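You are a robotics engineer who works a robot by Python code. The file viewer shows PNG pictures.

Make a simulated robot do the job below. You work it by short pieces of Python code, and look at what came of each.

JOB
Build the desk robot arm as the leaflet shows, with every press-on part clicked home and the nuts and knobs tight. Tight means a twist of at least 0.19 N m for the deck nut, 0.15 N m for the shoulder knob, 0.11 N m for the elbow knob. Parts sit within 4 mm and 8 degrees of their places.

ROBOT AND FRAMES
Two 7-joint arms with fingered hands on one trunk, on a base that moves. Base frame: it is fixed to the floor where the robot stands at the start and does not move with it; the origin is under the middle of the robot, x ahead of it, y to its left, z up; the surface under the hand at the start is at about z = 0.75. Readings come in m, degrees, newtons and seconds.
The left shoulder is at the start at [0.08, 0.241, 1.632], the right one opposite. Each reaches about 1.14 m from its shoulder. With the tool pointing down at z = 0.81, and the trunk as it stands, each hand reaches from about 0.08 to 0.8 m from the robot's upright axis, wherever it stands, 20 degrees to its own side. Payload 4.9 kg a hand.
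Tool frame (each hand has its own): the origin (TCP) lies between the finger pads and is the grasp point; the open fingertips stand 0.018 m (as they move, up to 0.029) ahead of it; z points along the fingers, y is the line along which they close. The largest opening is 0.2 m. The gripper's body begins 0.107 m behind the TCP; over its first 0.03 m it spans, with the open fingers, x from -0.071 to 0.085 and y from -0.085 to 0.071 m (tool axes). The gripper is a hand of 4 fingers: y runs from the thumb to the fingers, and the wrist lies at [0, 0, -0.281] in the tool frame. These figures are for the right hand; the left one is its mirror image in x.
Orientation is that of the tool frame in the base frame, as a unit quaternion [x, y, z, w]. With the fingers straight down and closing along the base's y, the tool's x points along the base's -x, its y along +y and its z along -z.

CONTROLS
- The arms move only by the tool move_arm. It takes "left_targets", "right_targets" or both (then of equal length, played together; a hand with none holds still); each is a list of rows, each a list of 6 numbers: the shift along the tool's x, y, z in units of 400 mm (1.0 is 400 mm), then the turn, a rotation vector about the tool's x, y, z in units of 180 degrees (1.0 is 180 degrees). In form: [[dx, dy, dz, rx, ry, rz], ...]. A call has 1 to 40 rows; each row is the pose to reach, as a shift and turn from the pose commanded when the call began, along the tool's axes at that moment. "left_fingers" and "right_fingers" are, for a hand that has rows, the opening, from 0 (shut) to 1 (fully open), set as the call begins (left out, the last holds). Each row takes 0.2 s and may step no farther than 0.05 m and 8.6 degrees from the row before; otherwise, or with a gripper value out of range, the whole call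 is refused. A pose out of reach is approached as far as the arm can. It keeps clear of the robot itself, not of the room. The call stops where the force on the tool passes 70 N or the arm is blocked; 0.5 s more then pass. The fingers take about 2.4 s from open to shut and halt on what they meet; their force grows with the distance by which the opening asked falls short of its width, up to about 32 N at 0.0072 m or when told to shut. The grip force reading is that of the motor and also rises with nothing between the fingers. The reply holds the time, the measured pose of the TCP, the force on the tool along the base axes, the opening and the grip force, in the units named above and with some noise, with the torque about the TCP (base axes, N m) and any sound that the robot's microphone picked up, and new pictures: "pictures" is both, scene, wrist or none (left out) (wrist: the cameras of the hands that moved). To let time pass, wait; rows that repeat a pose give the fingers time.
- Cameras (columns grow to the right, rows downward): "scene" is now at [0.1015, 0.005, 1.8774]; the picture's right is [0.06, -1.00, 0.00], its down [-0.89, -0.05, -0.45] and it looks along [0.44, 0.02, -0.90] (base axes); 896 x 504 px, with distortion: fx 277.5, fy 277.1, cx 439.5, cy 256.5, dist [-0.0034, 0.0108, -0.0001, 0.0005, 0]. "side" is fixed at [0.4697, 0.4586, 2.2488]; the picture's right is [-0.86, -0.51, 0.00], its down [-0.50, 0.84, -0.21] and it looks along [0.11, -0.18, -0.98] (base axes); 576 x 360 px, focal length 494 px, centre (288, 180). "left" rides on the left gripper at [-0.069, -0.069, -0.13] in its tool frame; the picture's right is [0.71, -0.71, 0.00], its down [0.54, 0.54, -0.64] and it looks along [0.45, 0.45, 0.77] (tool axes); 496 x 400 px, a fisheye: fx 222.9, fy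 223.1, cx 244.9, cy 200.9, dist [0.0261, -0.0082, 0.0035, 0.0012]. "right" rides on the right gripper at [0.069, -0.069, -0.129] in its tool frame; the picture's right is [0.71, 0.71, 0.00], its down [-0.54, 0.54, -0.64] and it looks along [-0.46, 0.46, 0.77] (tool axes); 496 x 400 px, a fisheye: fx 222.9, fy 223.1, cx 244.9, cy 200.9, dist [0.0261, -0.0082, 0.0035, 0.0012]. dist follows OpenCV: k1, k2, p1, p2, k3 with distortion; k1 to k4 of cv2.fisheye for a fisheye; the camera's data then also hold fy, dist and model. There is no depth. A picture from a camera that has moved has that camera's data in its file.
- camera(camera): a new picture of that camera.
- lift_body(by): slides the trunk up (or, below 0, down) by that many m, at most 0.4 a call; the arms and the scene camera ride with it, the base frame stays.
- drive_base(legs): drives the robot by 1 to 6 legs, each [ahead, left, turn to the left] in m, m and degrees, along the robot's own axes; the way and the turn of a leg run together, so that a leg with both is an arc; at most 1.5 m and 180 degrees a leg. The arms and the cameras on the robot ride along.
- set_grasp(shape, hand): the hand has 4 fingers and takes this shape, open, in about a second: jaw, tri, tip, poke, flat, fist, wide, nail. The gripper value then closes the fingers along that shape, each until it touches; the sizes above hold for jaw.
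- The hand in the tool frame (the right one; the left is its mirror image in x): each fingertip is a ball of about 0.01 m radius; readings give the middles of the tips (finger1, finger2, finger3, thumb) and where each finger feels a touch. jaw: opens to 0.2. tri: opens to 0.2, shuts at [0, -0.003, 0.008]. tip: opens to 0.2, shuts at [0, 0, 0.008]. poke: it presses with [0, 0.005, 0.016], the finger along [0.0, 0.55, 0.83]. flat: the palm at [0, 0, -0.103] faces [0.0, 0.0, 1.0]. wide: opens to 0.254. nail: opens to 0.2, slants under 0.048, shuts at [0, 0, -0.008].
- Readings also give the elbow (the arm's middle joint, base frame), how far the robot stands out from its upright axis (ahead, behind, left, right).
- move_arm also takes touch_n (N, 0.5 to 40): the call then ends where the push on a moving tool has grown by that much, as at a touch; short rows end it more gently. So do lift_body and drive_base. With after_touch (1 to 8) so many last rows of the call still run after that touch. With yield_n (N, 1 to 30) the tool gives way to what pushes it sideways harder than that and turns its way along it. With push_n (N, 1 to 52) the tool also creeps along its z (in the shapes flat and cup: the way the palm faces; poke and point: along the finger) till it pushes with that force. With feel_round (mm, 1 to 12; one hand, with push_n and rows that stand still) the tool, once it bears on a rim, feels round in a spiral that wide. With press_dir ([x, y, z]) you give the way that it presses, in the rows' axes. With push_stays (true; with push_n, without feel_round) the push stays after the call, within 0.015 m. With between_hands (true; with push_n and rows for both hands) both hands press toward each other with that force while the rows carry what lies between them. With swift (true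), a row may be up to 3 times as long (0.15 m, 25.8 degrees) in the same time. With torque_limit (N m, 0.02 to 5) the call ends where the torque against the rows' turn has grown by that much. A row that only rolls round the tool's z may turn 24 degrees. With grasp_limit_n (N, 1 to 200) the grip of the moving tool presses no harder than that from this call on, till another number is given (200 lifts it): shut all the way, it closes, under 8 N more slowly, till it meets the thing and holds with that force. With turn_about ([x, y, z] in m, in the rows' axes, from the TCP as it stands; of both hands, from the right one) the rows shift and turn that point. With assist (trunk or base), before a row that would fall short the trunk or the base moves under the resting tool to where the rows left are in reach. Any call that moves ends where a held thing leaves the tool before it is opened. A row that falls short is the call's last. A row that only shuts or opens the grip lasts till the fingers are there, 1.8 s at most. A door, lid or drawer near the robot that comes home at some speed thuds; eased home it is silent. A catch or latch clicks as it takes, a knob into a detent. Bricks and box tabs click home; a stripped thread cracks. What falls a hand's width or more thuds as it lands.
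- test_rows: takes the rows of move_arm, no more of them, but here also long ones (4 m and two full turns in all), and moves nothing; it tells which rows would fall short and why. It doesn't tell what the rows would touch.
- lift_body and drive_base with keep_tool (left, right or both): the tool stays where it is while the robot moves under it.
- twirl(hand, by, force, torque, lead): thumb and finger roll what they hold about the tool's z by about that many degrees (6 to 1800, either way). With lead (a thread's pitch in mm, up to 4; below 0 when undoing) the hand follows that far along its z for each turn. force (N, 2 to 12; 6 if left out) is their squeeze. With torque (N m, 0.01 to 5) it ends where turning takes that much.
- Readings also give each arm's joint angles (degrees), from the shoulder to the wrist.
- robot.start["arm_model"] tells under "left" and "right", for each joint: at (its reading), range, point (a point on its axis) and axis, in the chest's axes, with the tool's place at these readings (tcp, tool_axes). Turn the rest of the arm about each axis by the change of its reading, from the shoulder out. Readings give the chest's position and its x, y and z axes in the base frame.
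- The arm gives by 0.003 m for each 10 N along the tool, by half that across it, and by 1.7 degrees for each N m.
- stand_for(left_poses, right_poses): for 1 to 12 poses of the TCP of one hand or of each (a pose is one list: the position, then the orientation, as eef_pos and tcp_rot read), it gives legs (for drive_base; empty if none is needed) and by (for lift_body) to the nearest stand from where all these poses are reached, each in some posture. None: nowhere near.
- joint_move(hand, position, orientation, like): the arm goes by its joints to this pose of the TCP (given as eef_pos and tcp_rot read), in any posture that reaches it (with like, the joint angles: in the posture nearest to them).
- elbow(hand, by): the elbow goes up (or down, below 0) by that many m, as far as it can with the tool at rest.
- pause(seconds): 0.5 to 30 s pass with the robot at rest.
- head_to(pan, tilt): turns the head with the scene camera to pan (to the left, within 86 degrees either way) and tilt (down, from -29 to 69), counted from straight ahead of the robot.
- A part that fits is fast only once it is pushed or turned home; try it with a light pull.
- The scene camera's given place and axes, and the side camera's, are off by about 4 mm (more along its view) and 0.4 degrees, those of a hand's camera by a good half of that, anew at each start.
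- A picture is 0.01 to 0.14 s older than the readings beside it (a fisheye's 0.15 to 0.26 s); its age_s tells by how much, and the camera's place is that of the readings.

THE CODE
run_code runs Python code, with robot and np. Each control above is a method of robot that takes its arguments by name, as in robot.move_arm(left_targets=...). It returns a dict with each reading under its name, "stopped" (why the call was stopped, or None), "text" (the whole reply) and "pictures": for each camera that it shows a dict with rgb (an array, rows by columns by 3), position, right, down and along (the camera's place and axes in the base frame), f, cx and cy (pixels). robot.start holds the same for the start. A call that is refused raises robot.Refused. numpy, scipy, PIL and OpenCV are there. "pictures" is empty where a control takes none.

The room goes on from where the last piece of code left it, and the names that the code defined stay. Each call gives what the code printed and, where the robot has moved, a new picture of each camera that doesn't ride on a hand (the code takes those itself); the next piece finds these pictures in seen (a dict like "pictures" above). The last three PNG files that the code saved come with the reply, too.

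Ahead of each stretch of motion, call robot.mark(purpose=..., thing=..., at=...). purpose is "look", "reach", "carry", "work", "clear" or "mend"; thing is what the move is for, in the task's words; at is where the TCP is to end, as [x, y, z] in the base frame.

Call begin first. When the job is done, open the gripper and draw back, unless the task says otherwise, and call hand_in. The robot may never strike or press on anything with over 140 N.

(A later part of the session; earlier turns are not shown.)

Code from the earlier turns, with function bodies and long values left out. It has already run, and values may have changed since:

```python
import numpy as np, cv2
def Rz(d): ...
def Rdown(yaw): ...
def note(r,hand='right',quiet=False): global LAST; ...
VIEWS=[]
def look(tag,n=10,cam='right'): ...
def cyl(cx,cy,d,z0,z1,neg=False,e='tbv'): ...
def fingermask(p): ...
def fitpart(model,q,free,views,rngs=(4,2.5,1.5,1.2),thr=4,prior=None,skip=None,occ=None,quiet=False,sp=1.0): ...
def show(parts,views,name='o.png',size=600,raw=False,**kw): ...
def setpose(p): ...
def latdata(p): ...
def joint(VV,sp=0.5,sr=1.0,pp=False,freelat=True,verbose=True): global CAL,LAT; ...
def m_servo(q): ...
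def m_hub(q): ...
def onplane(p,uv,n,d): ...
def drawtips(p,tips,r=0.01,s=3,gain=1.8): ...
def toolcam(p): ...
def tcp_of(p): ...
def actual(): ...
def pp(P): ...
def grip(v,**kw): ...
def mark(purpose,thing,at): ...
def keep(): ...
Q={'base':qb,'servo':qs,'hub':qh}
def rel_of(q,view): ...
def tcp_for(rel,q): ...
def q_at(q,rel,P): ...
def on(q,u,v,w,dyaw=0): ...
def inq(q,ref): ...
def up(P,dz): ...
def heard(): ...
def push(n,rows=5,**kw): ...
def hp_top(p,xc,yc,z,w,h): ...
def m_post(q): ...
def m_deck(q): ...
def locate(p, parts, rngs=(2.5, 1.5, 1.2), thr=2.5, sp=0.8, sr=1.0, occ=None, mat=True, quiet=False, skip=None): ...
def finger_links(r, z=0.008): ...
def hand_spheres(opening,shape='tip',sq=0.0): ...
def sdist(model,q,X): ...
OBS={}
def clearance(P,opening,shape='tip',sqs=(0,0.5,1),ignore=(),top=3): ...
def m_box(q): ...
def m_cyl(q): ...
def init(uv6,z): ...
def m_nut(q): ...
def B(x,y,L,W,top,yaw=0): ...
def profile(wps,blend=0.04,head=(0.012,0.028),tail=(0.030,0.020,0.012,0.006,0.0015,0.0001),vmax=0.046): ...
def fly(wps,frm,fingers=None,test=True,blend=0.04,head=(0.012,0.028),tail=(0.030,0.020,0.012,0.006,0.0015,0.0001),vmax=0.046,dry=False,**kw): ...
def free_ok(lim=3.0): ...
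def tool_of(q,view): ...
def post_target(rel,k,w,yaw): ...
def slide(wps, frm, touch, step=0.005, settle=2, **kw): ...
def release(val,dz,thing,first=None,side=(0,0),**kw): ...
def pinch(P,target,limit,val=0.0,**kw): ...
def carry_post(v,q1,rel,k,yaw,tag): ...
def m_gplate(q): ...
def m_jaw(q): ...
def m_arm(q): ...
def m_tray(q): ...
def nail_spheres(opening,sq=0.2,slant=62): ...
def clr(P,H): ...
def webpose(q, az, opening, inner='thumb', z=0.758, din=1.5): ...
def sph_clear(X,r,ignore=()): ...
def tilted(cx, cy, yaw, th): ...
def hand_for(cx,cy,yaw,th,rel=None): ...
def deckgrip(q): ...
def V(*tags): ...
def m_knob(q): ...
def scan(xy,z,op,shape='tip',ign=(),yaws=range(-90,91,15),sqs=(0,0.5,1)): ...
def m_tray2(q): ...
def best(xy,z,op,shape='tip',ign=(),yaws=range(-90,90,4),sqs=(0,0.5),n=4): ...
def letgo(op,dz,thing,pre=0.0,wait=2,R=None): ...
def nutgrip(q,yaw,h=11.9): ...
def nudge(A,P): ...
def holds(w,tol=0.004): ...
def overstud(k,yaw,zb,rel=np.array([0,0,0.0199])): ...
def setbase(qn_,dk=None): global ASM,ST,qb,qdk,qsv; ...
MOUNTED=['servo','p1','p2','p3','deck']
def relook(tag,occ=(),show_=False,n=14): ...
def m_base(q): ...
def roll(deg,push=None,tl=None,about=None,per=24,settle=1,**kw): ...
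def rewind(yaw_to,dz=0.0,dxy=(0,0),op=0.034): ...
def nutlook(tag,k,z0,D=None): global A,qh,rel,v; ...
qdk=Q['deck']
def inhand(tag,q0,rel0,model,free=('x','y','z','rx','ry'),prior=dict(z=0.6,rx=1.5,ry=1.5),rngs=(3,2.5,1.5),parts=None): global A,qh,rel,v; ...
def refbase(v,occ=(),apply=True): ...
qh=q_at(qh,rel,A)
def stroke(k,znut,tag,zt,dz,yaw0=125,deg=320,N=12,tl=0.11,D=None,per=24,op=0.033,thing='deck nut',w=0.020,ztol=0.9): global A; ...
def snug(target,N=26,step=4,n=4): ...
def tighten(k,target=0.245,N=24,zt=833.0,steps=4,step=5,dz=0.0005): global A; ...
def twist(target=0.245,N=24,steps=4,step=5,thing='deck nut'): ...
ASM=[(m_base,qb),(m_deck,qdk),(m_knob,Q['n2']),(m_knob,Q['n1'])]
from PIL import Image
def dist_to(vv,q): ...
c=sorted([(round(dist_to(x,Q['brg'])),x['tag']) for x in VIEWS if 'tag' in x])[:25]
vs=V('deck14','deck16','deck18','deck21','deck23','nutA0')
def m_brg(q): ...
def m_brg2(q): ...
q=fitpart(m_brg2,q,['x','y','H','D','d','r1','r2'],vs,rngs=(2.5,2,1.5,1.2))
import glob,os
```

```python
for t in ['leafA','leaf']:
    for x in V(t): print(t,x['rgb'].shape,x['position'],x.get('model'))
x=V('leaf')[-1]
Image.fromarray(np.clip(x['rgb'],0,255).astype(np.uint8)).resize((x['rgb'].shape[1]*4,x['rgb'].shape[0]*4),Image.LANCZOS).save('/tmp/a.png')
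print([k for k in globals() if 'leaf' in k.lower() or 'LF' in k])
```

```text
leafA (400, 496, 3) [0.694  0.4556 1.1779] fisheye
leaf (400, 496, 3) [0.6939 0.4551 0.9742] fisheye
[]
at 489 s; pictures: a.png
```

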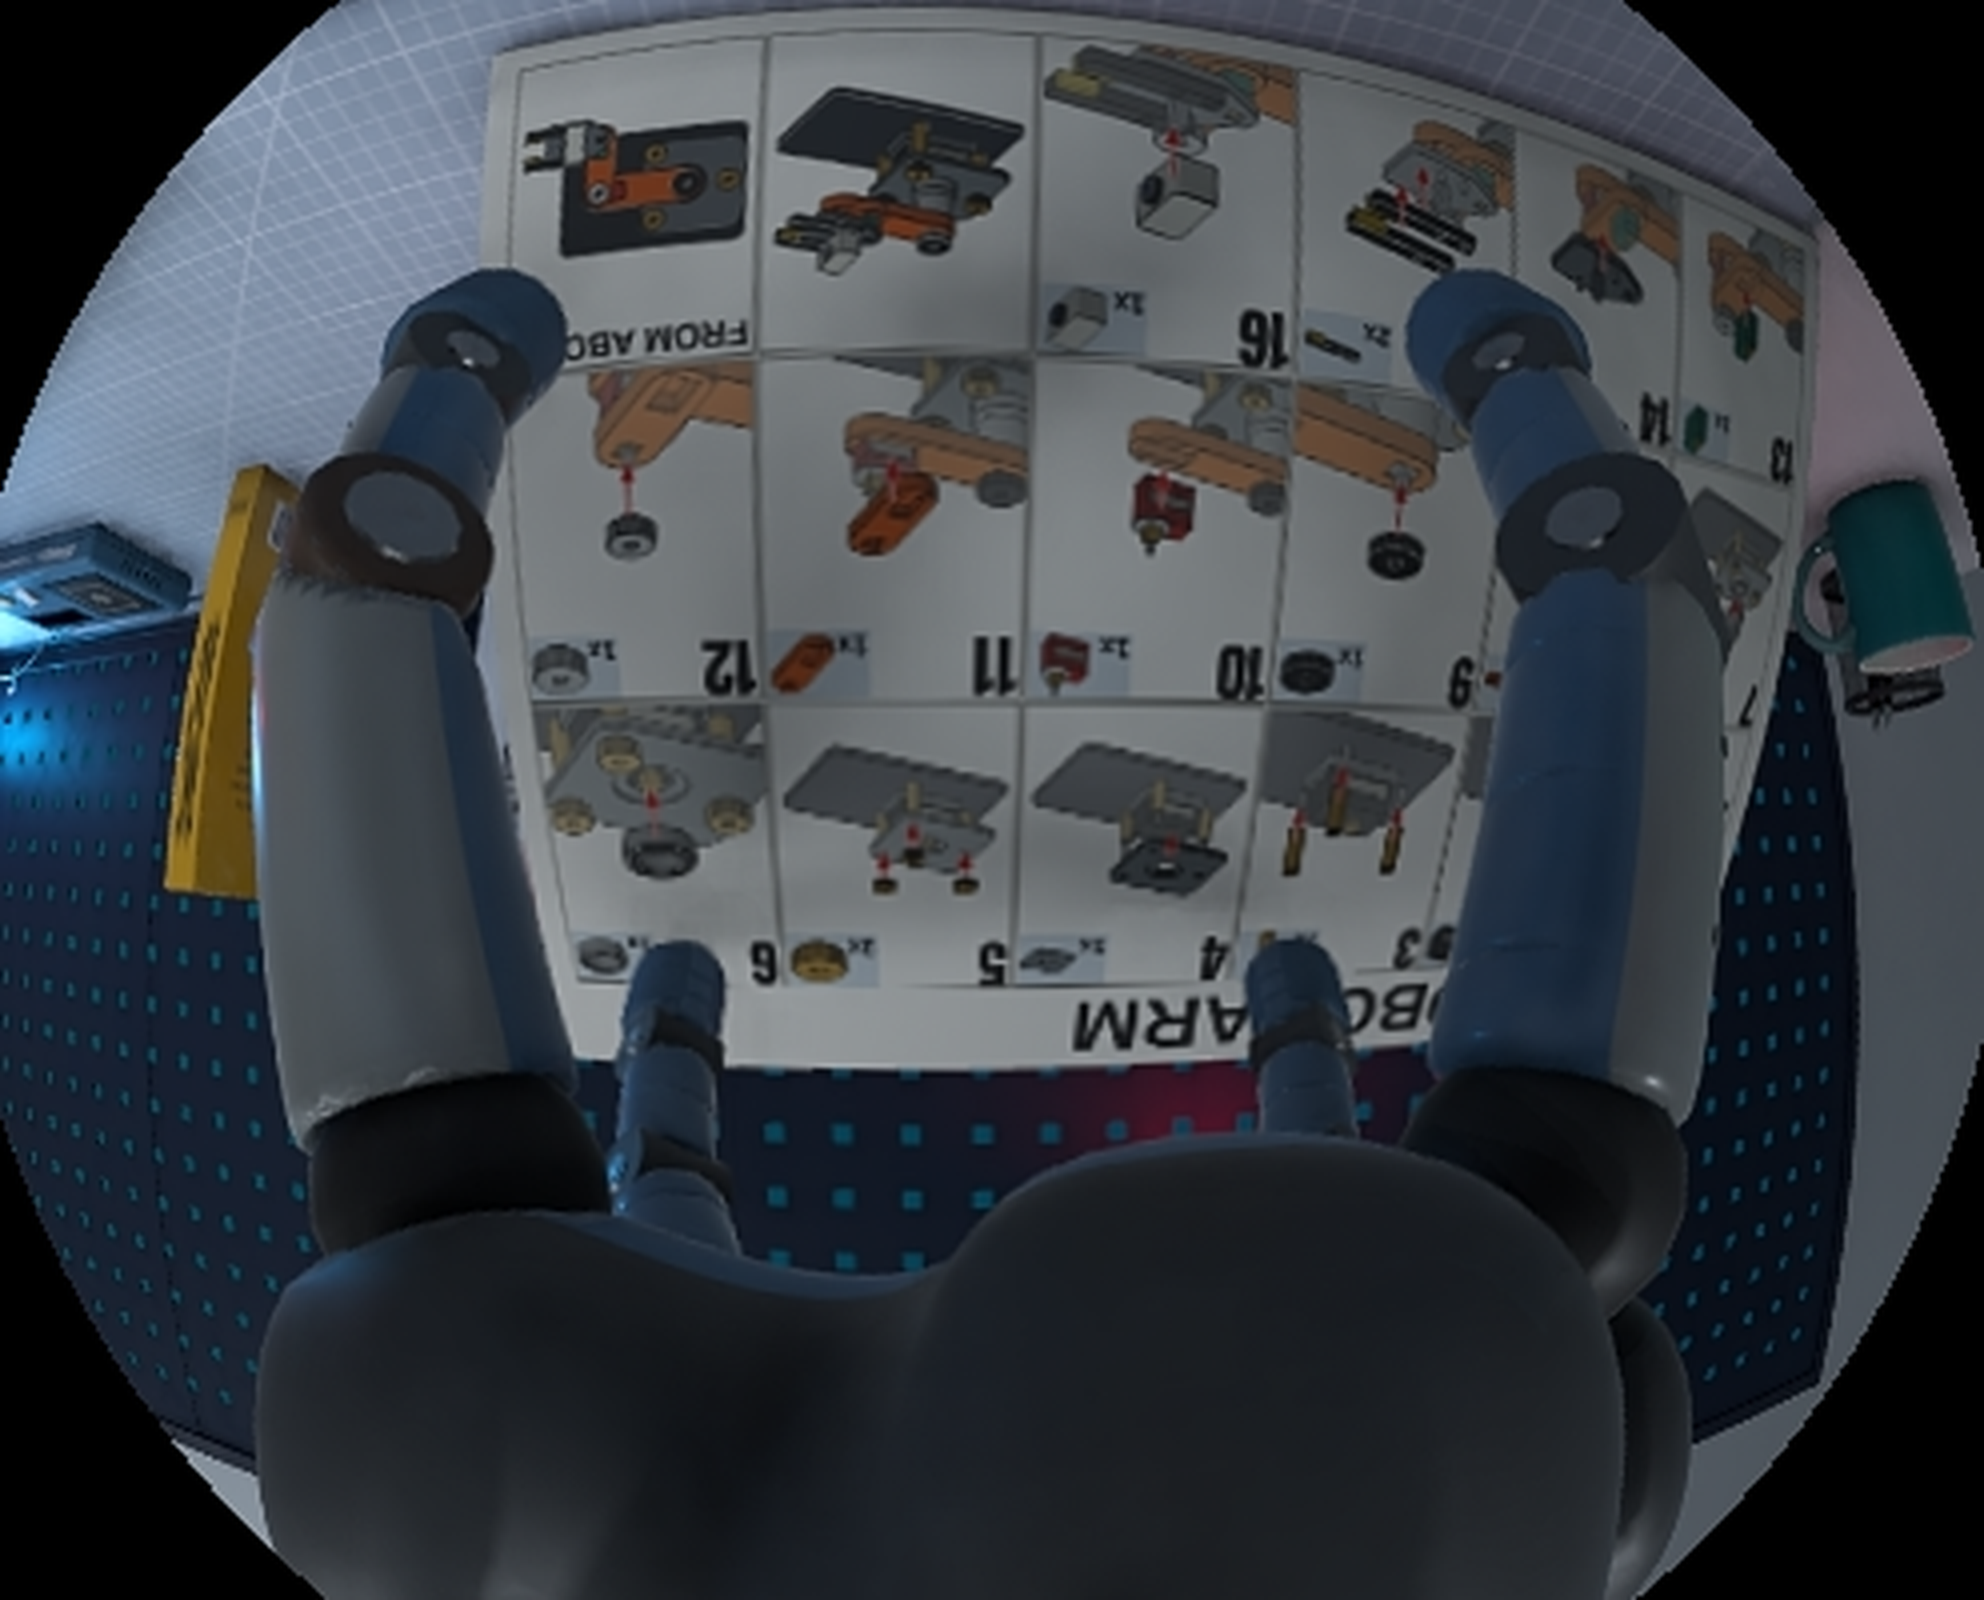

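View /tmp/a.png

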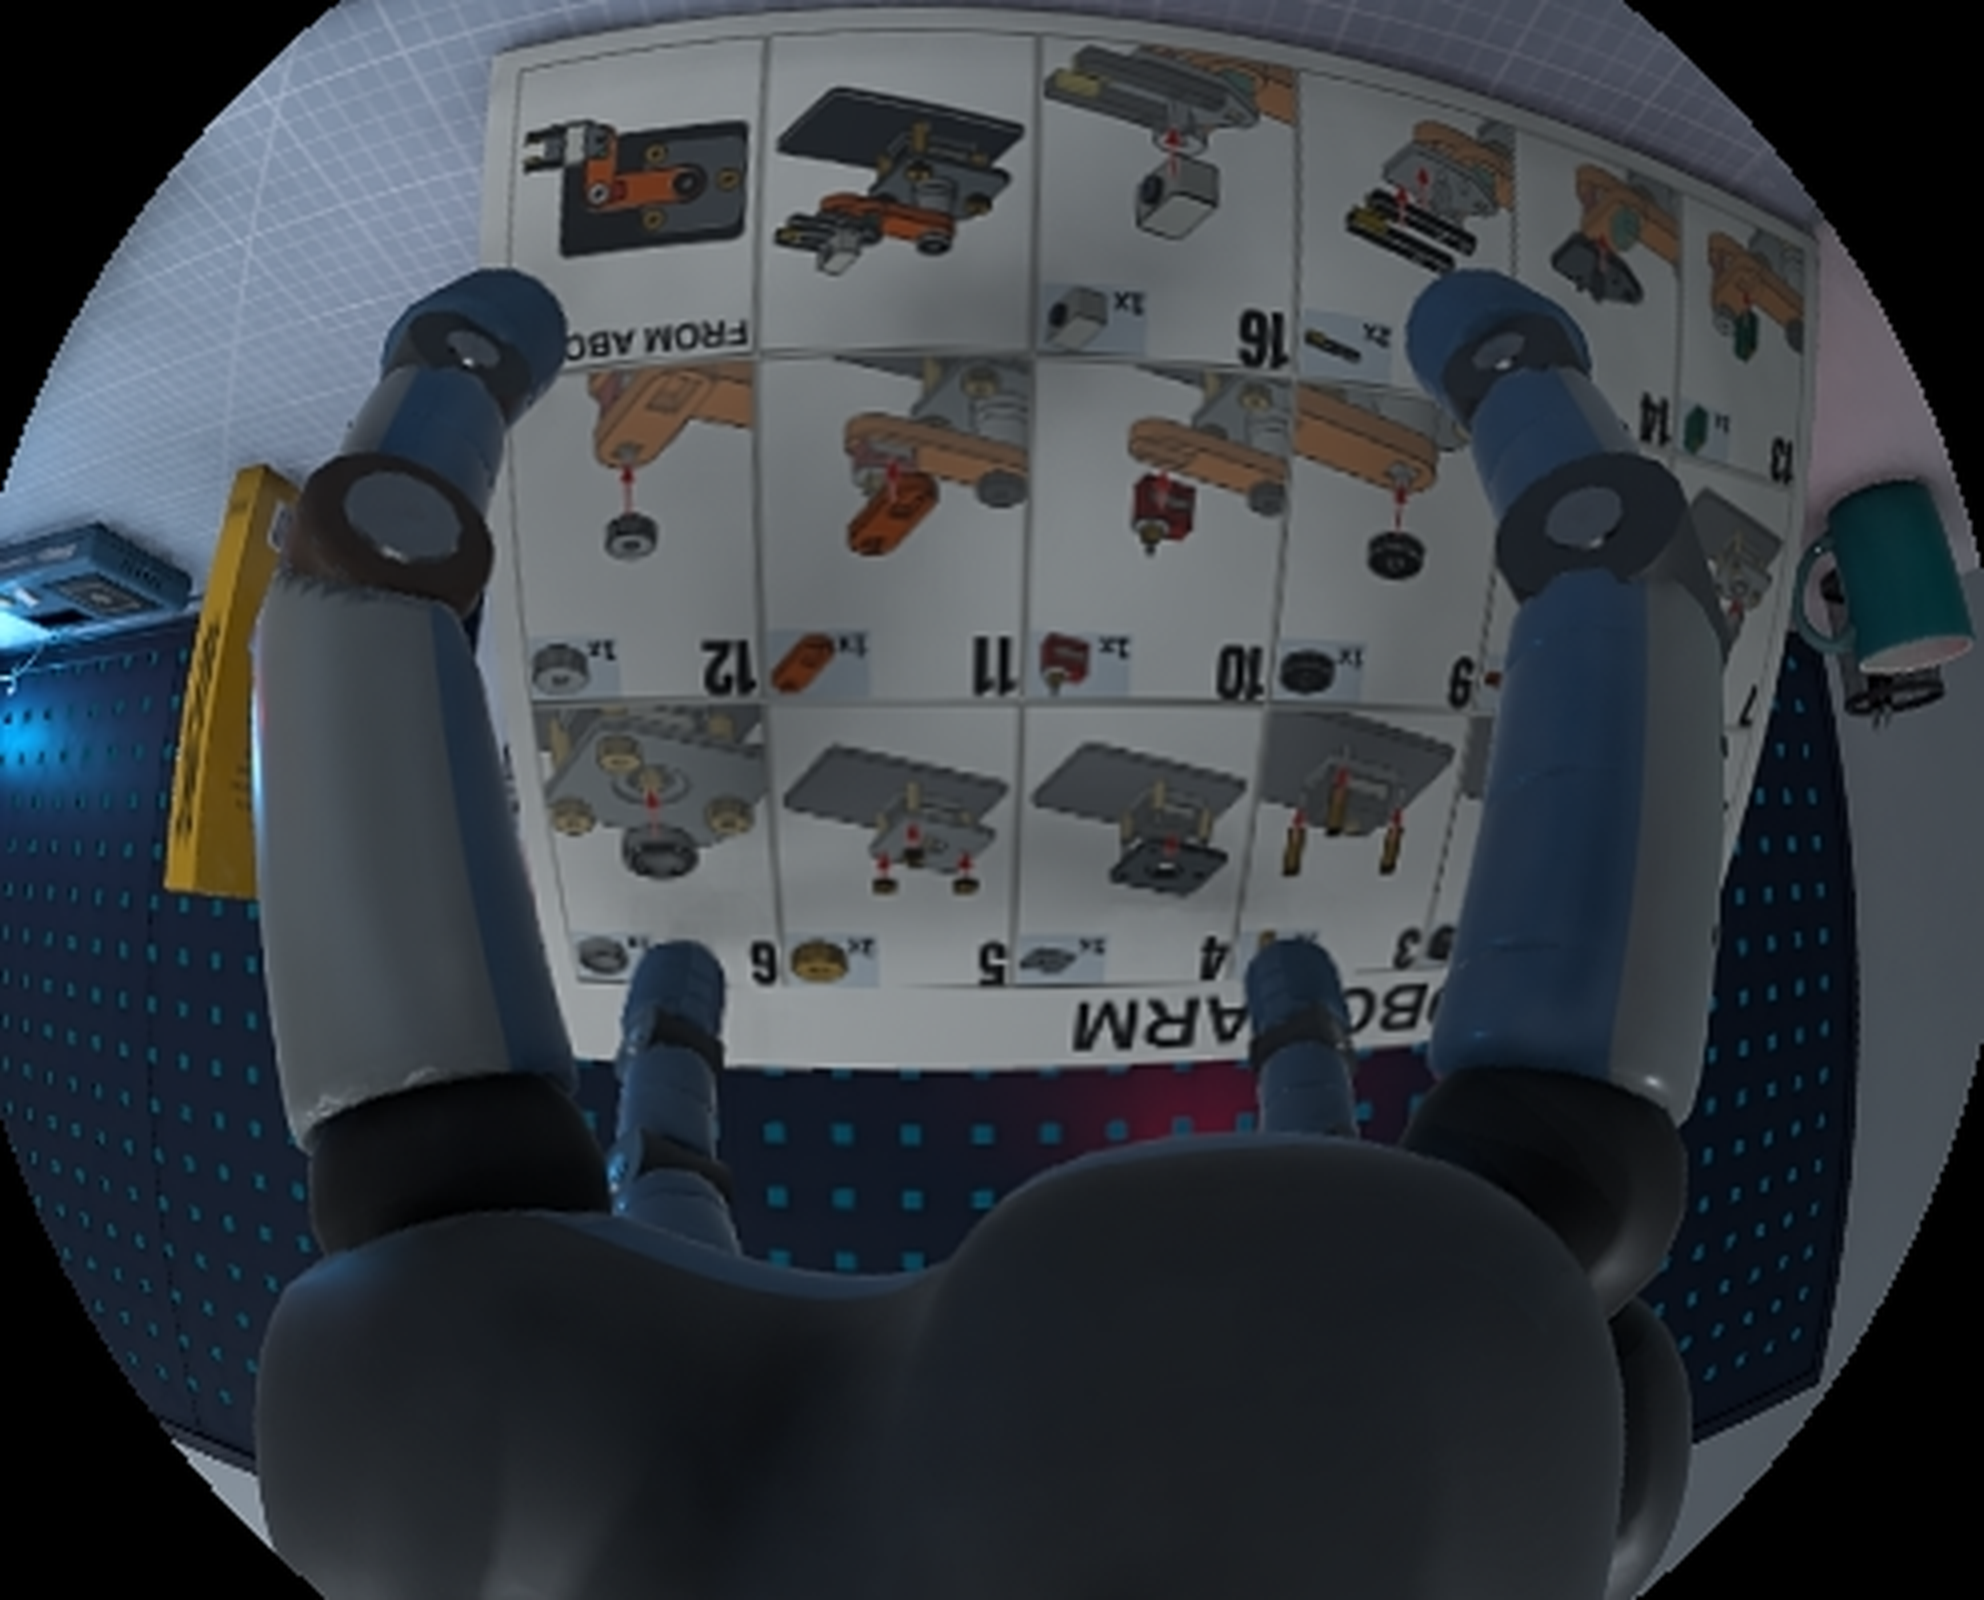

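```python
qB=Q['brg']
best((qB['x'],qB['y']),0.7735,0.052,'tip',('brg',),n=6)
print('jaw'); best((qB['x'],qB['y']),0.7735,0.052,'jaw',('brg',),yaws=range(0,90,4),n=3)
print('place tip'); best((qdk['x'],qdk['y']),0.8335,0.052,'tip',('deck','servo','base'),n=6)
print('place jaw'); best((qdk['x'],qdk['y']),0.8335,0.046,'jaw',('deck','servo','base'),yaws=range(0,90,2),n=4)
print(Q['hub'])
```

```text
(-30, [('tray', (11.3, 3)), ('knobS', (19.1, 4))], [('tray', (-0.2, 3))])
   (-26, [('tray', (10.6, 2)), ('knobS', (21.8, 4))], [('tray', (5.3, 3))])
   (-22, [('tray', (8.7, 2)), ('knobS', (24.4, 4))], [('tray', (8.7, 2))])
   (-18, [('tray', (7.0, 2)), ('knobS', (26.9, 4))], [('tray', (7.0, 2))])
   (58, [('knobS', (6.2, 2)), ('tray', (6.2, 2))], [('knobS', (6.2, 2))])
   (-34, [('tray', (5.6, 3)), ('knobS', (16.5, 4))], [('tray', (-5.7, 3))])
jaw
   (56, [('tray', (5.4, 2)), ('knobS', (7.5, 2))], [('tray', (5.4, 2))])
   (60, [('knobS', (4.9, 2)), ('tray', (7.0, 2))], [('knobS', (4.9, 2))])
   (52, [('tray', (4.0, 2)), ('knobS', (10.1, 2))], [('tray', (4.0, 2))])
place tip
   (86, [('n2', (11.5, 2)), ('n3', (11.6, 4))], [('n2', (11.5, 2))])
   (82, [('n3', (9.0, 4)), ('n2', (14.2, 2))], [('n3', (9.0, 4))])
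   (-90, [('n2', (8.9, 4)), ('n3', (14.3, 2))], [('n2', (8.9, 4))])
   (78, [('n3', (6.3, 4)), ('n2', (16.8, 2))], [('n3', (6.3, 4))])
   (-86, [('n2', (6.2, 4)), ('n3', (16.9, 2))], [('n2', (6.2, 4))])
   (74, [('n3', (3.8, 4)), ('p3', (18.4, 4))], [('n3', (3.8, 4))])
place jaw
   (22, [('n2', (-2.5, 1)), ('n1', (-2.3, 2))], [('n2', (-2.5, 1))])
   (60, [('n3', (-2.9, 4)), ('n1', (-2.4, 3))], [('n3', (-2.9, 4))])
   (24, [('n2', (-3.3, 1)), ('n3', (-1.5, 4))], [('n2', (-3.3, 1))])
   (20, [('n1', (-3.4, 2)), ('n2', (-1.7, 1))], [('n1', (-3.4, 2))])
{'x': 634.1785286737357, 'y': -57.736263286394895, 'z': 754, 'yaw': 3.0957843318988134, 'd0': 20, 'h0': 23.677711203012173, 'd1': 41.38161742343747, 'h1': 0.5324315894275143, 'd2': 35.95886883110244, 'h2': 25.451162686728658, 'sq': 15.93592628267723, 'h3': 15.23017621306661, 'd4': 5.7511161354919595, 'h4': 10.84978335519587}
at 489 s; pictures: none, as the robot has not moved
```

```python
r=letgo(0.040,0.028,'deck nut')
Pg=(np.array([qB['x'],qB['y'],753.8+11.7+8])/1e3,Rdown(-22))
mark('reach','bearing',Pg[0])
r=robot.set_grasp(shape='tip',hand='right'); note(r)
A=actual(); H=up(Pg,0.022)
mid=(np.array([0.74,0.19,0.865]),Rdown(-50))
r=fly([mid,H],A,fingers=0.054/0.2)
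v=look('brg0',12); locate(v,[],quiet=False); A=tcp_of(v); pp(A)
qB=fitpart(m_brg2,qB,['x','y'],[v],rngs=(3,2,1.5))
show([(m_brg2,qB)],[v],name='/tmp/o.png',size=600)
```

```text
t 492.4 stop: None pos [0.623  0.4051 0.8651] yaw -161.70 tilt 0.36 F [-0.3, -0.2, 0.2] M [0.02, 0.03, -0.04] open 0.041 grip 0.1
    right joints allow a turn about the tool's z of : [70.0, -320.0]
t 493.3 stop: None pos [0.6229 0.405  0.8647] yaw -161.70 tilt 0.23 F [0.8, 0.3, -0.5] M [0.03, 0.02, -0.03] open 0.1906 grip 0.1
t 498.2 stop: None pos [0.7697 0.1349 0.7932] yaw -22.26 tilt 0.26 F [0.5, -0.7, 0.1] M [0.01, 0.0, 0.0] open 0.0533 grip 0.1
    right joints allow a turn about the tool's z of : [240.0, -140.0]
locate brg0 [ 0.03  0.6  -1.06  0.21 -0.08 -0.48] sd [0.16 0.16 0.16 0.62 0.52 0.25] n [] 298
pos [769.7132 135.4734 793.8093] yaw -22.33 z axis deg [-0.3152 -0.0519]
x=769.94(0.03) y=135.48(0.03) | n [498] mad px 0.21
at 498 s; pictures: scene, side, o.png
```

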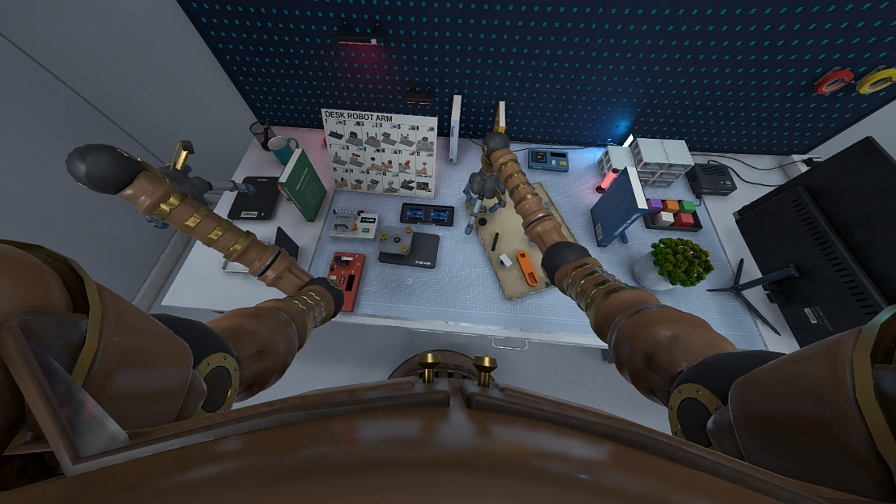

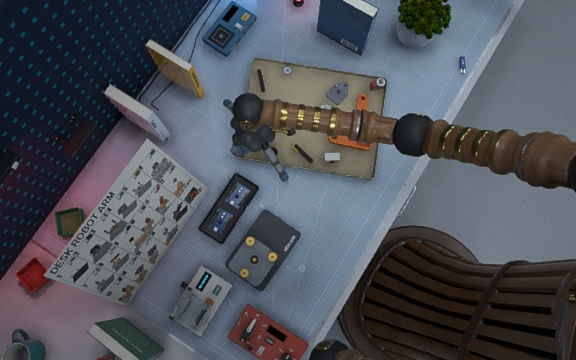

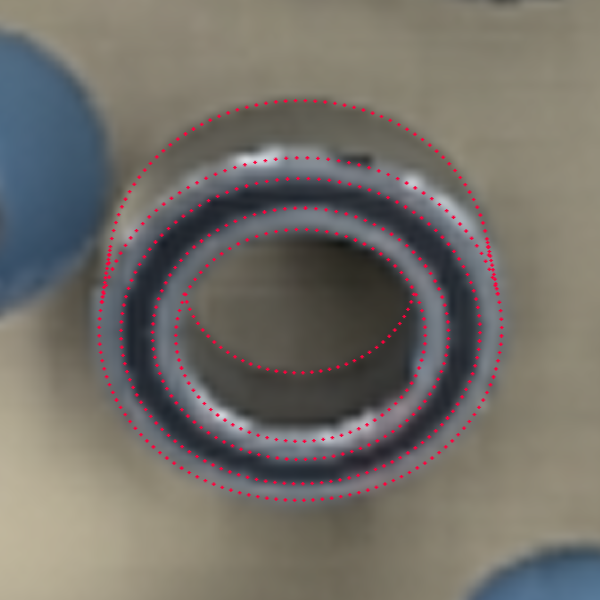

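```python
Pg=(np.array([qB['x'],qB['y'],753.8+11.4+8])/1e3,Rdown(-22))
r=slide([up(Pg,0.015),Pg],A,3.0,step=0.005)
v=look('brg1',12); locate(v,[(m_brg2,qB)],quiet=False); A=tcp_of(v); pp(A); print((Pg[0]-A[0])*1e3, LAST['right_force'])
```

```text
t 499.8 stop: None pos [0.7698 0.1352 0.7739] yaw -21.79 tilt 0.26 F [0.3, 1.0, 0.2] M [-0.02, 0.03, 0.01] open 0.0533 grip 0.1
    right joints allow a turn about the tool's z of : [230.0, -140.0]
locate brg1 [-0.48  0.42  1.03 -0.27 -0.48  1.11] sd [0.09 0.11 0.14 0.49 0.47 0.27] n [533] 249
pos [769.7159 135.4699 774.6263] yaw -21.87 z axis deg [ 0.0917 -0.0752]
[ 0.2203  0.0105 -1.4263] [0.3, 1.0, 0.2]
at 500 s; pictures: scene, side
```

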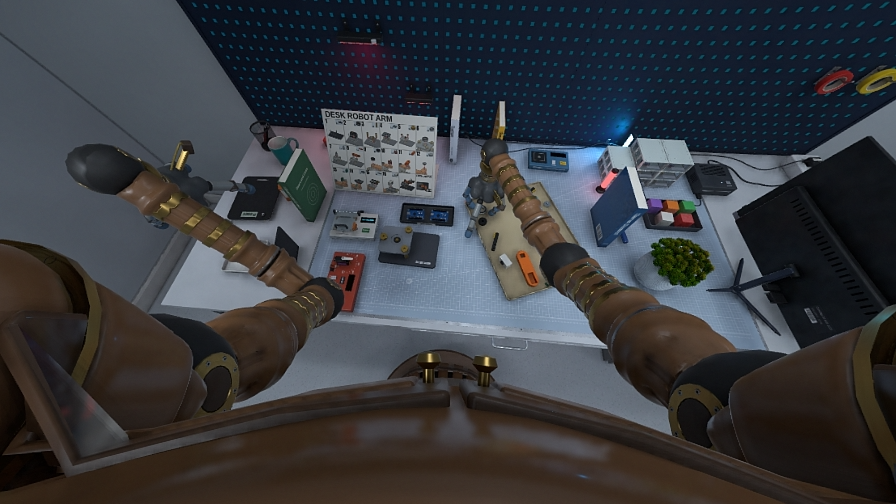

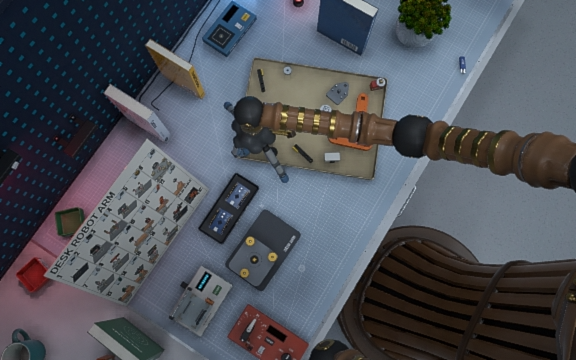

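```python
A=nudge(A,up(Pg,-0.0002)); print(LAST['right_force'],LAST['right_eef_pos'])
q0=dict(qB,rx=0,ry=0); 
r=robot.move_arm(right_targets=[[0.]*6],right_fingers=0.0,grasp_limit_n=12); note(r); holds(0.038,0.005)
rel0=(Pg[1].T@(np.array([qB['x'],qB['y'],753.8])/1e3-Pg[0]),Pg[1].T@Rz(0))
Pp=(np.array([qdk['x'],qdk['y'],813.9+19.4+7])/1e3,Rdown(-94))
mark('carry','bearing',Pp[0])
A=actual()
r=fly([up(A,0.05),(np.array([0.70,0.26,0.875]),Rdown(-55)),up(Pp,0.035),Pp],A,head=(0.004,0.012,0.025),blend=0.02)
print(LAST['right_touch'],LAST['right_opening'])
```

```text
[0.2, -0.9, 3.3] [0.7699, 0.1357, 0.7737]
t 501.3 stop: None pos [0.7703 0.1357 0.774 ] yaw -21.79 tilt 0.32 F [0.2, 0.2, 3.7] M [0.02, 0.02, 0.02] open 0.0381 grip 2.3
    left_mean force : [-0.21, -0.03, 0.14]
    right_mean force : [-0.21, -0.1, 2.69]
    right_touch : [None, [0.001, 0.0253, 0.0157], None, [0.0011, -0.0266, 0.0144]]
    right joints allow a turn about the tool's z of : [230.0, -140.0]
t 505.4 stop: None pos [0.5866 0.4427 0.8414] yaw -94.37 tilt 0.23 F [-0.5, -0.5, -1.3] M [0.01, -0.04, 0.0] open 0.0388 grip 12.2
    right_touch : [None, [-0.0006, 0.0215, 0.0076], None, [0.0003, -0.0216, 0.0079]]
    right joints allow a turn about the tool's z of : [130.0, -250.0]
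[None, [-0.0006, 0.0215, 0.0076], None, [0.0003, -0.0216, 0.0079]] 0.0388
at 505 s; pictures: scene, side
```

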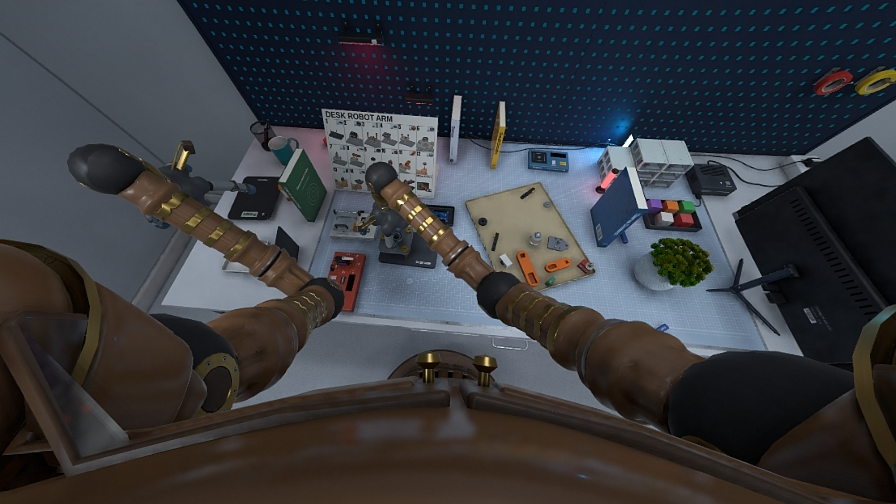

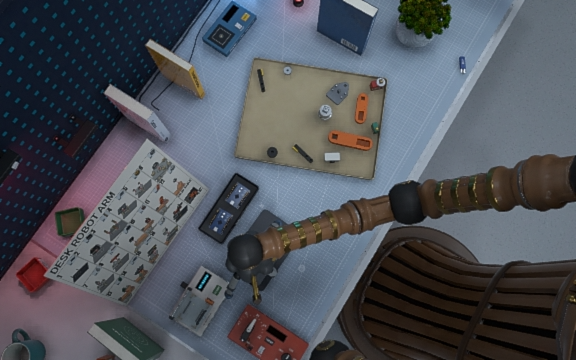

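```python
inhand('brg2',q0,rel0,m_brg2,prior=dict(z=0.6,rx=1,ry=1))
print(inq(qh,qdk))
show([(m_brg2,qh)]+ASM[1:],[v],name='/tmp/o.png',size=900)
```

```text
locate brg2 [-0.37 -1.62  0.37  1.09  7.04 -5.9 ] sd [0.11 0.1  0.09 0.42 0.41 0.27] n [733, 572, 4, 151, 137] 390
pos [587.4151 442.1549 841.2086] yaw -93.95 z axis deg [-0.1586  0.3011]
x=586.63(0.14) y=443.08(0.16) z=823.29(0.24) rx=0.48(0.23) ry=0.17(0.24) | n [406] mad px 0.22
in hand mm [ 0.7735 -0.791  17.9265] axis [-0.1818  0.025 ] yaw rel 22.00
[   0.9954   -0.9673   16.6584 -157.8129]
at 505 s; pictures: o.png
```

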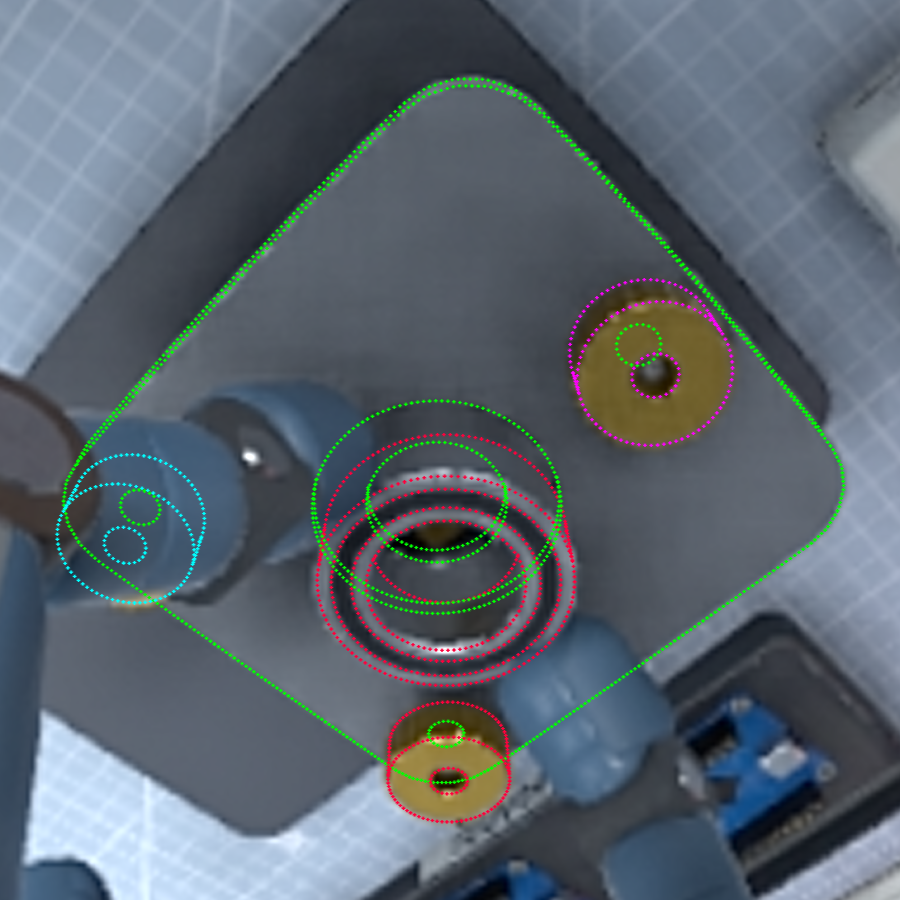

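```python
inhand('brg3',q0,(np.array([0,0,0.0197]),rel0[1]),m_brg2,free=('x','y','rx','ry'),prior=dict(rx=1,ry=1))
print(inq(qh,qdk))
b_,d_=refbase(v,[(m_brg2,qh)]+ASM[2:])
```

```text
locate brg3 [-0.36 -1.63  0.37  1.1   7.02 -5.88] sd [0.11 0.1  0.09 0.42 0.41 0.27] n [729, 572, 5, 151, 138] 391
pos [587.416  442.1517 841.209 ] yaw -93.95 z axis deg [-0.1589  0.3015]
x=587.55(0.06) y=441.95(0.05) rx=-0.60(0.21) ry=-0.29(0.24) | n [408] mad px 0.26
in hand mm [-0.2952  0.2122 19.6978] axis [ 0.8696 -0.5067] yaw rel 22.00
[  -0.0641   -1.9694   14.879  -157.8141]
mat only: base [-1.   -0.5  -0.16] deck [-0.02 -0.02 -0.02] mat n 391 mad 0.21
at 505 s; pictures: none, as the robot has not moved
```

```python
Pp=(np.array([qdk['x'],qdk['y'],831.5])/1e3,Rdown(-94))
r=slide([(np.r_[Pp[0][:2],0.8385],Pp[1]),Pp],A,3.0,step=0.003)
inhand('brg4',q0,(np.array([0,0,0.0197]),rel0[1]),m_brg2,free=('x','y','rx','ry'),prior=dict(rx=1,ry=1))
print(inq(qh,qdk))
```

```text
t 506.9 stop: None pos [0.5852 0.4419 0.8319] yaw -94.37 tilt 0.23 F [0.8, -0.6, 0.0] M [0.0, -0.04, 0.04] open 0.038 grip 11.9
    right_touch : [None, [0.0003, 0.0211, 0.0057], None, [0.0002, -0.0212, 0.0063]]
    right joints allow a turn about the tool's z of : [130.0, -250.0]
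locate brg4 [ 1.22 -0.01  1.24  1.46 -0.07 -0.3 ] sd [0.1  0.08 0.09 0.4  0.29 0.26] n [722, 561, 34, 152, 148] 458
pos [585.5706 442.3767 832.5399] yaw -94.32 z axis deg [-0.181   0.2324]
x=585.48(0.06) y=442.74(0.04) rx=0.18(0.18) ry=0.38(0.23) | n [396] mad px 0.23
in hand mm [ 0.2793 -0.0495 19.7012] axis [0.071  0.1967] yaw rel 22.00
[   0.5769    0.155     6.2098 -158.1851]
at 507 s; pictures: scene, side
```

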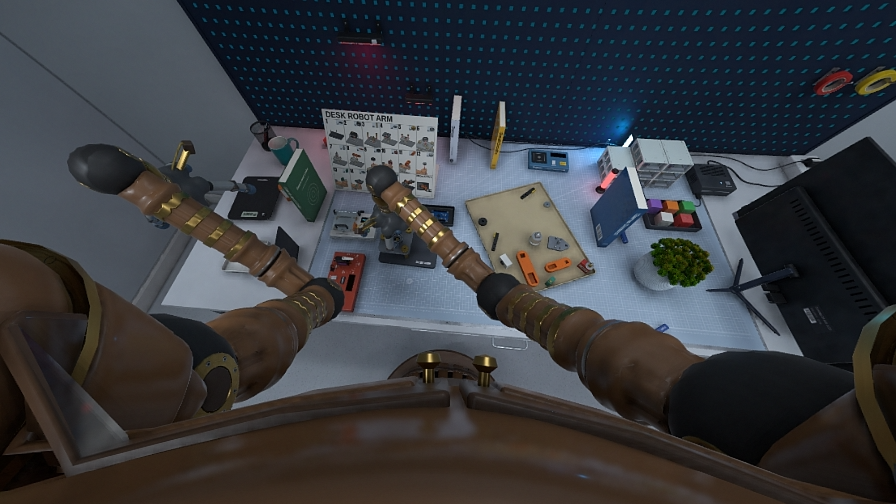

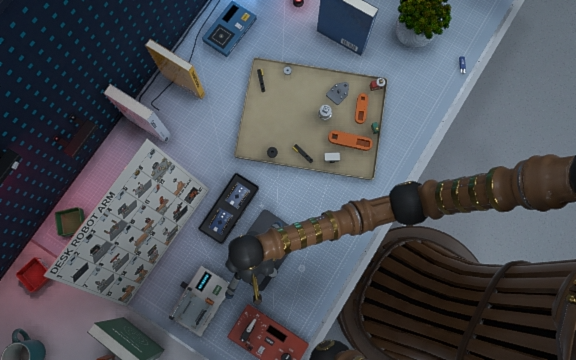

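```python
P=(A[0]+[0,-0.0003,-0.004],A[1])
r=slide([(A[0]+[0,-0.0003,-0.001],A[1]),P],A,3.0,step=0.0015,settle=1)
inhand('brg5',q0,(np.array([0,0,0.0197]),rel0[1]),m_brg2,free=('x','y','z','rx','ry'),prior=dict(z=0.6,rx=1,ry=1))
print(inq(qh,qdk))
```

```text
t 508.0 stop: stopped in row 3 (right hand): the force on the tool changed by as much as was asked; the commanded pose now lies on the row's line, as far along as the tool got pos [0.5849 0.4421 0.8364] yaw -94.30 tilt 0.57 F [-0.4, -0.8, 8.7] M [0.02, 0.19, -0.02] open 0.0363 grip 12.1
    right_touch : [None, [0.0012, 0.0208, 0.0157], None, [-0.0008, -0.021, 0.0138]]
    right joints allow a turn about the tool's z of : [130.0, -250.0]
    stopped in row 3 (right hand) : the force on the tool changed by as much as was asked; the commanded pose now lies on the row's line, as far along as the tool got
locate brg5 [ 1.12  0.27 -0.14  0.51  0.47  0.7 ] sd [0.1  0.08 0.1  0.41 0.3  0.28] n [722, 572, 10, 152, 130] 480
pos [585.5926 442.4595 835.7906] yaw -94.31 z axis deg [-0.3127  0.4038]
x=586.58(0.23) y=441.67(0.26) z=810.21(0.42) rx=4.74(0.36) ry=0.58(0.35) | n [298] mad px 0.39
in hand mm [-0.8856  1.1998 25.573 ] axis [-4.2992  0.5945] yaw rel 22.00
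[  -0.4131   -1.0223    3.5752 -158.1759]
at 508 s; pictures: scene, side
```

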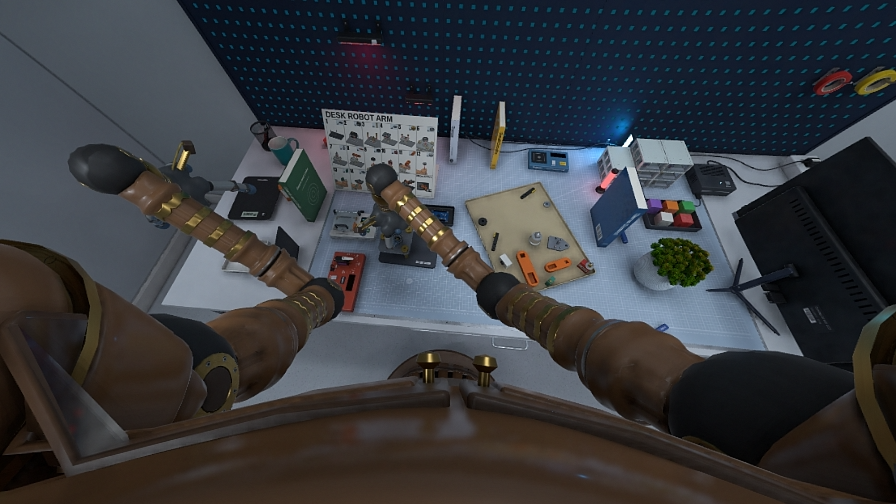

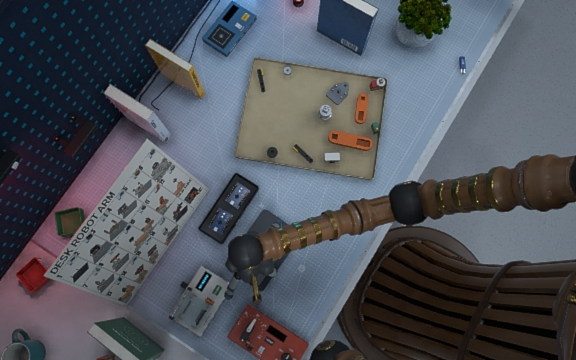

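```python
r=letgo(0.046,0.022,'bearing')
v=look('brg6',14)
q=dict(qh,x=qdk['x'],y=qdk['y'],z=810.6,rx=0,ry=0)
locate(v,ASM,occ=[(m_brg2,q)]); A=tcp_of(v); pp(A)
qh=fitpart(m_brg2,q,['x','y','z','rx','ry'],[v],rngs=(3,2,1.5)); print(inq(qh,qdk))
qh2=fitpart(m_brg2,q,['z'],[v],rngs=(3,2,1.5))
show([(m_brg2,qh)],[v],name='/tmp/o.png',size=700,raw=True)
```

```text
t 511.3 stop: None pos [0.5842 0.4427 0.8543] yaw -94.30 tilt 0.26 F [0.4, 0.2, -0.5] M [-0.01, 0.03, 0.0] open 0.045 grip 0.0
    right joints allow a turn about the tool's z of : [130.0, -250.0]
locate brg6 [ 0.06 -0.79 -0.45  1.29  2.29  2.31] sd [0.1  0.09 0.09 0.38 0.27 0.24] n [743, 600, 151, 129] 523
pos [584.5679 441.8201 853.1929] yaw -94.31 z axis deg [0.1025 0.3701]
x=585.43(0.13) y=442.26(0.13) z=810.57(0.24) rx=-0.38(0.26) ry=-0.15(0.25) | n [471] mad px 0.21
[   0.0943    0.1662    3.9374 -158.1759]
z=810.16(0.05) | n [472] mad px 0.21
at 511 s; pictures: scene, side, o.png
```

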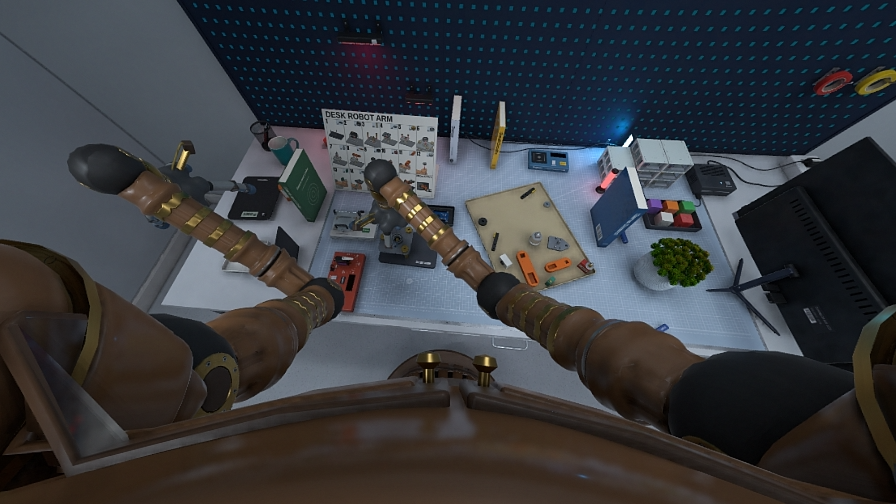

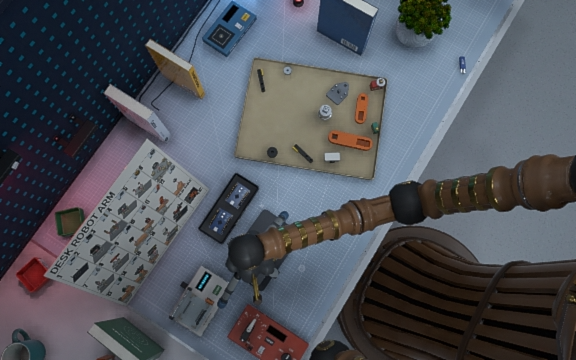

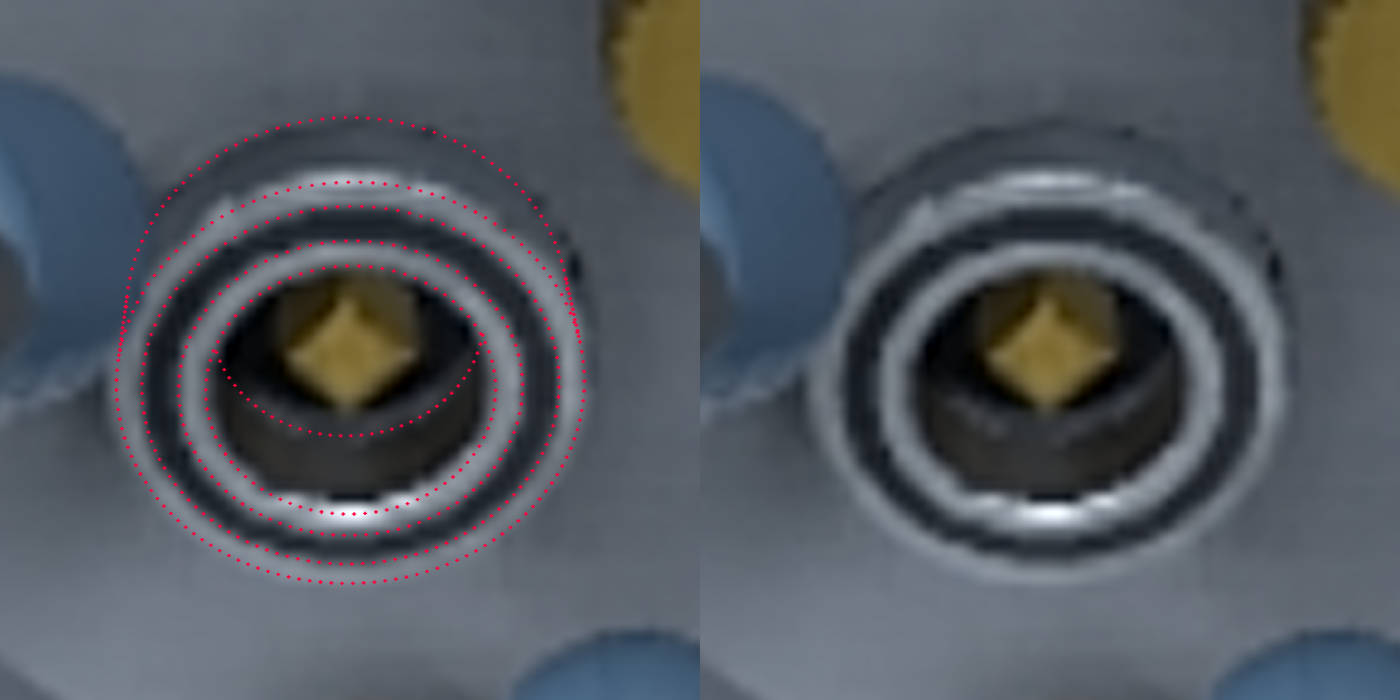

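```python
Q['brg']=dict(qh,x=qdk['x'],y=qdk['y'],z=810.3,rx=0,ry=0); OBS['brg']=(m_brg,Q['brg']); MOUNTED.append('brg')
def nearviews(q,n=14):
    c=sorted([(round(dist_to(x,q)),x['tag']) for x in VIEWS if x.get('model')=='fisheye'])[:n]; print(c); return [t for _,t in c]
t=nearviews(Q['hub'],16)
show([(m_hub,Q['hub'])],V(*t[:8]),name='/tmp/o.png',size=320,raw=True)
```

```text
[(167, 'deck2'), (169, 'deck1'), (170, 'deck24'), (172, 'deck23'), (175, 'deck3'), (182, 'nutC1'), (183, 'servo_g3'), (184, 'servo2'), (187, 'deck22'), (188, 'deck0'), (194, 'postA1'), (196, 'postA0'), (198, 'deck25'), (199, 'deck14'), (201, 'nutC0'), (207, 'deck11')]
at 511 s; pictures: none, as the robot has not moved
```

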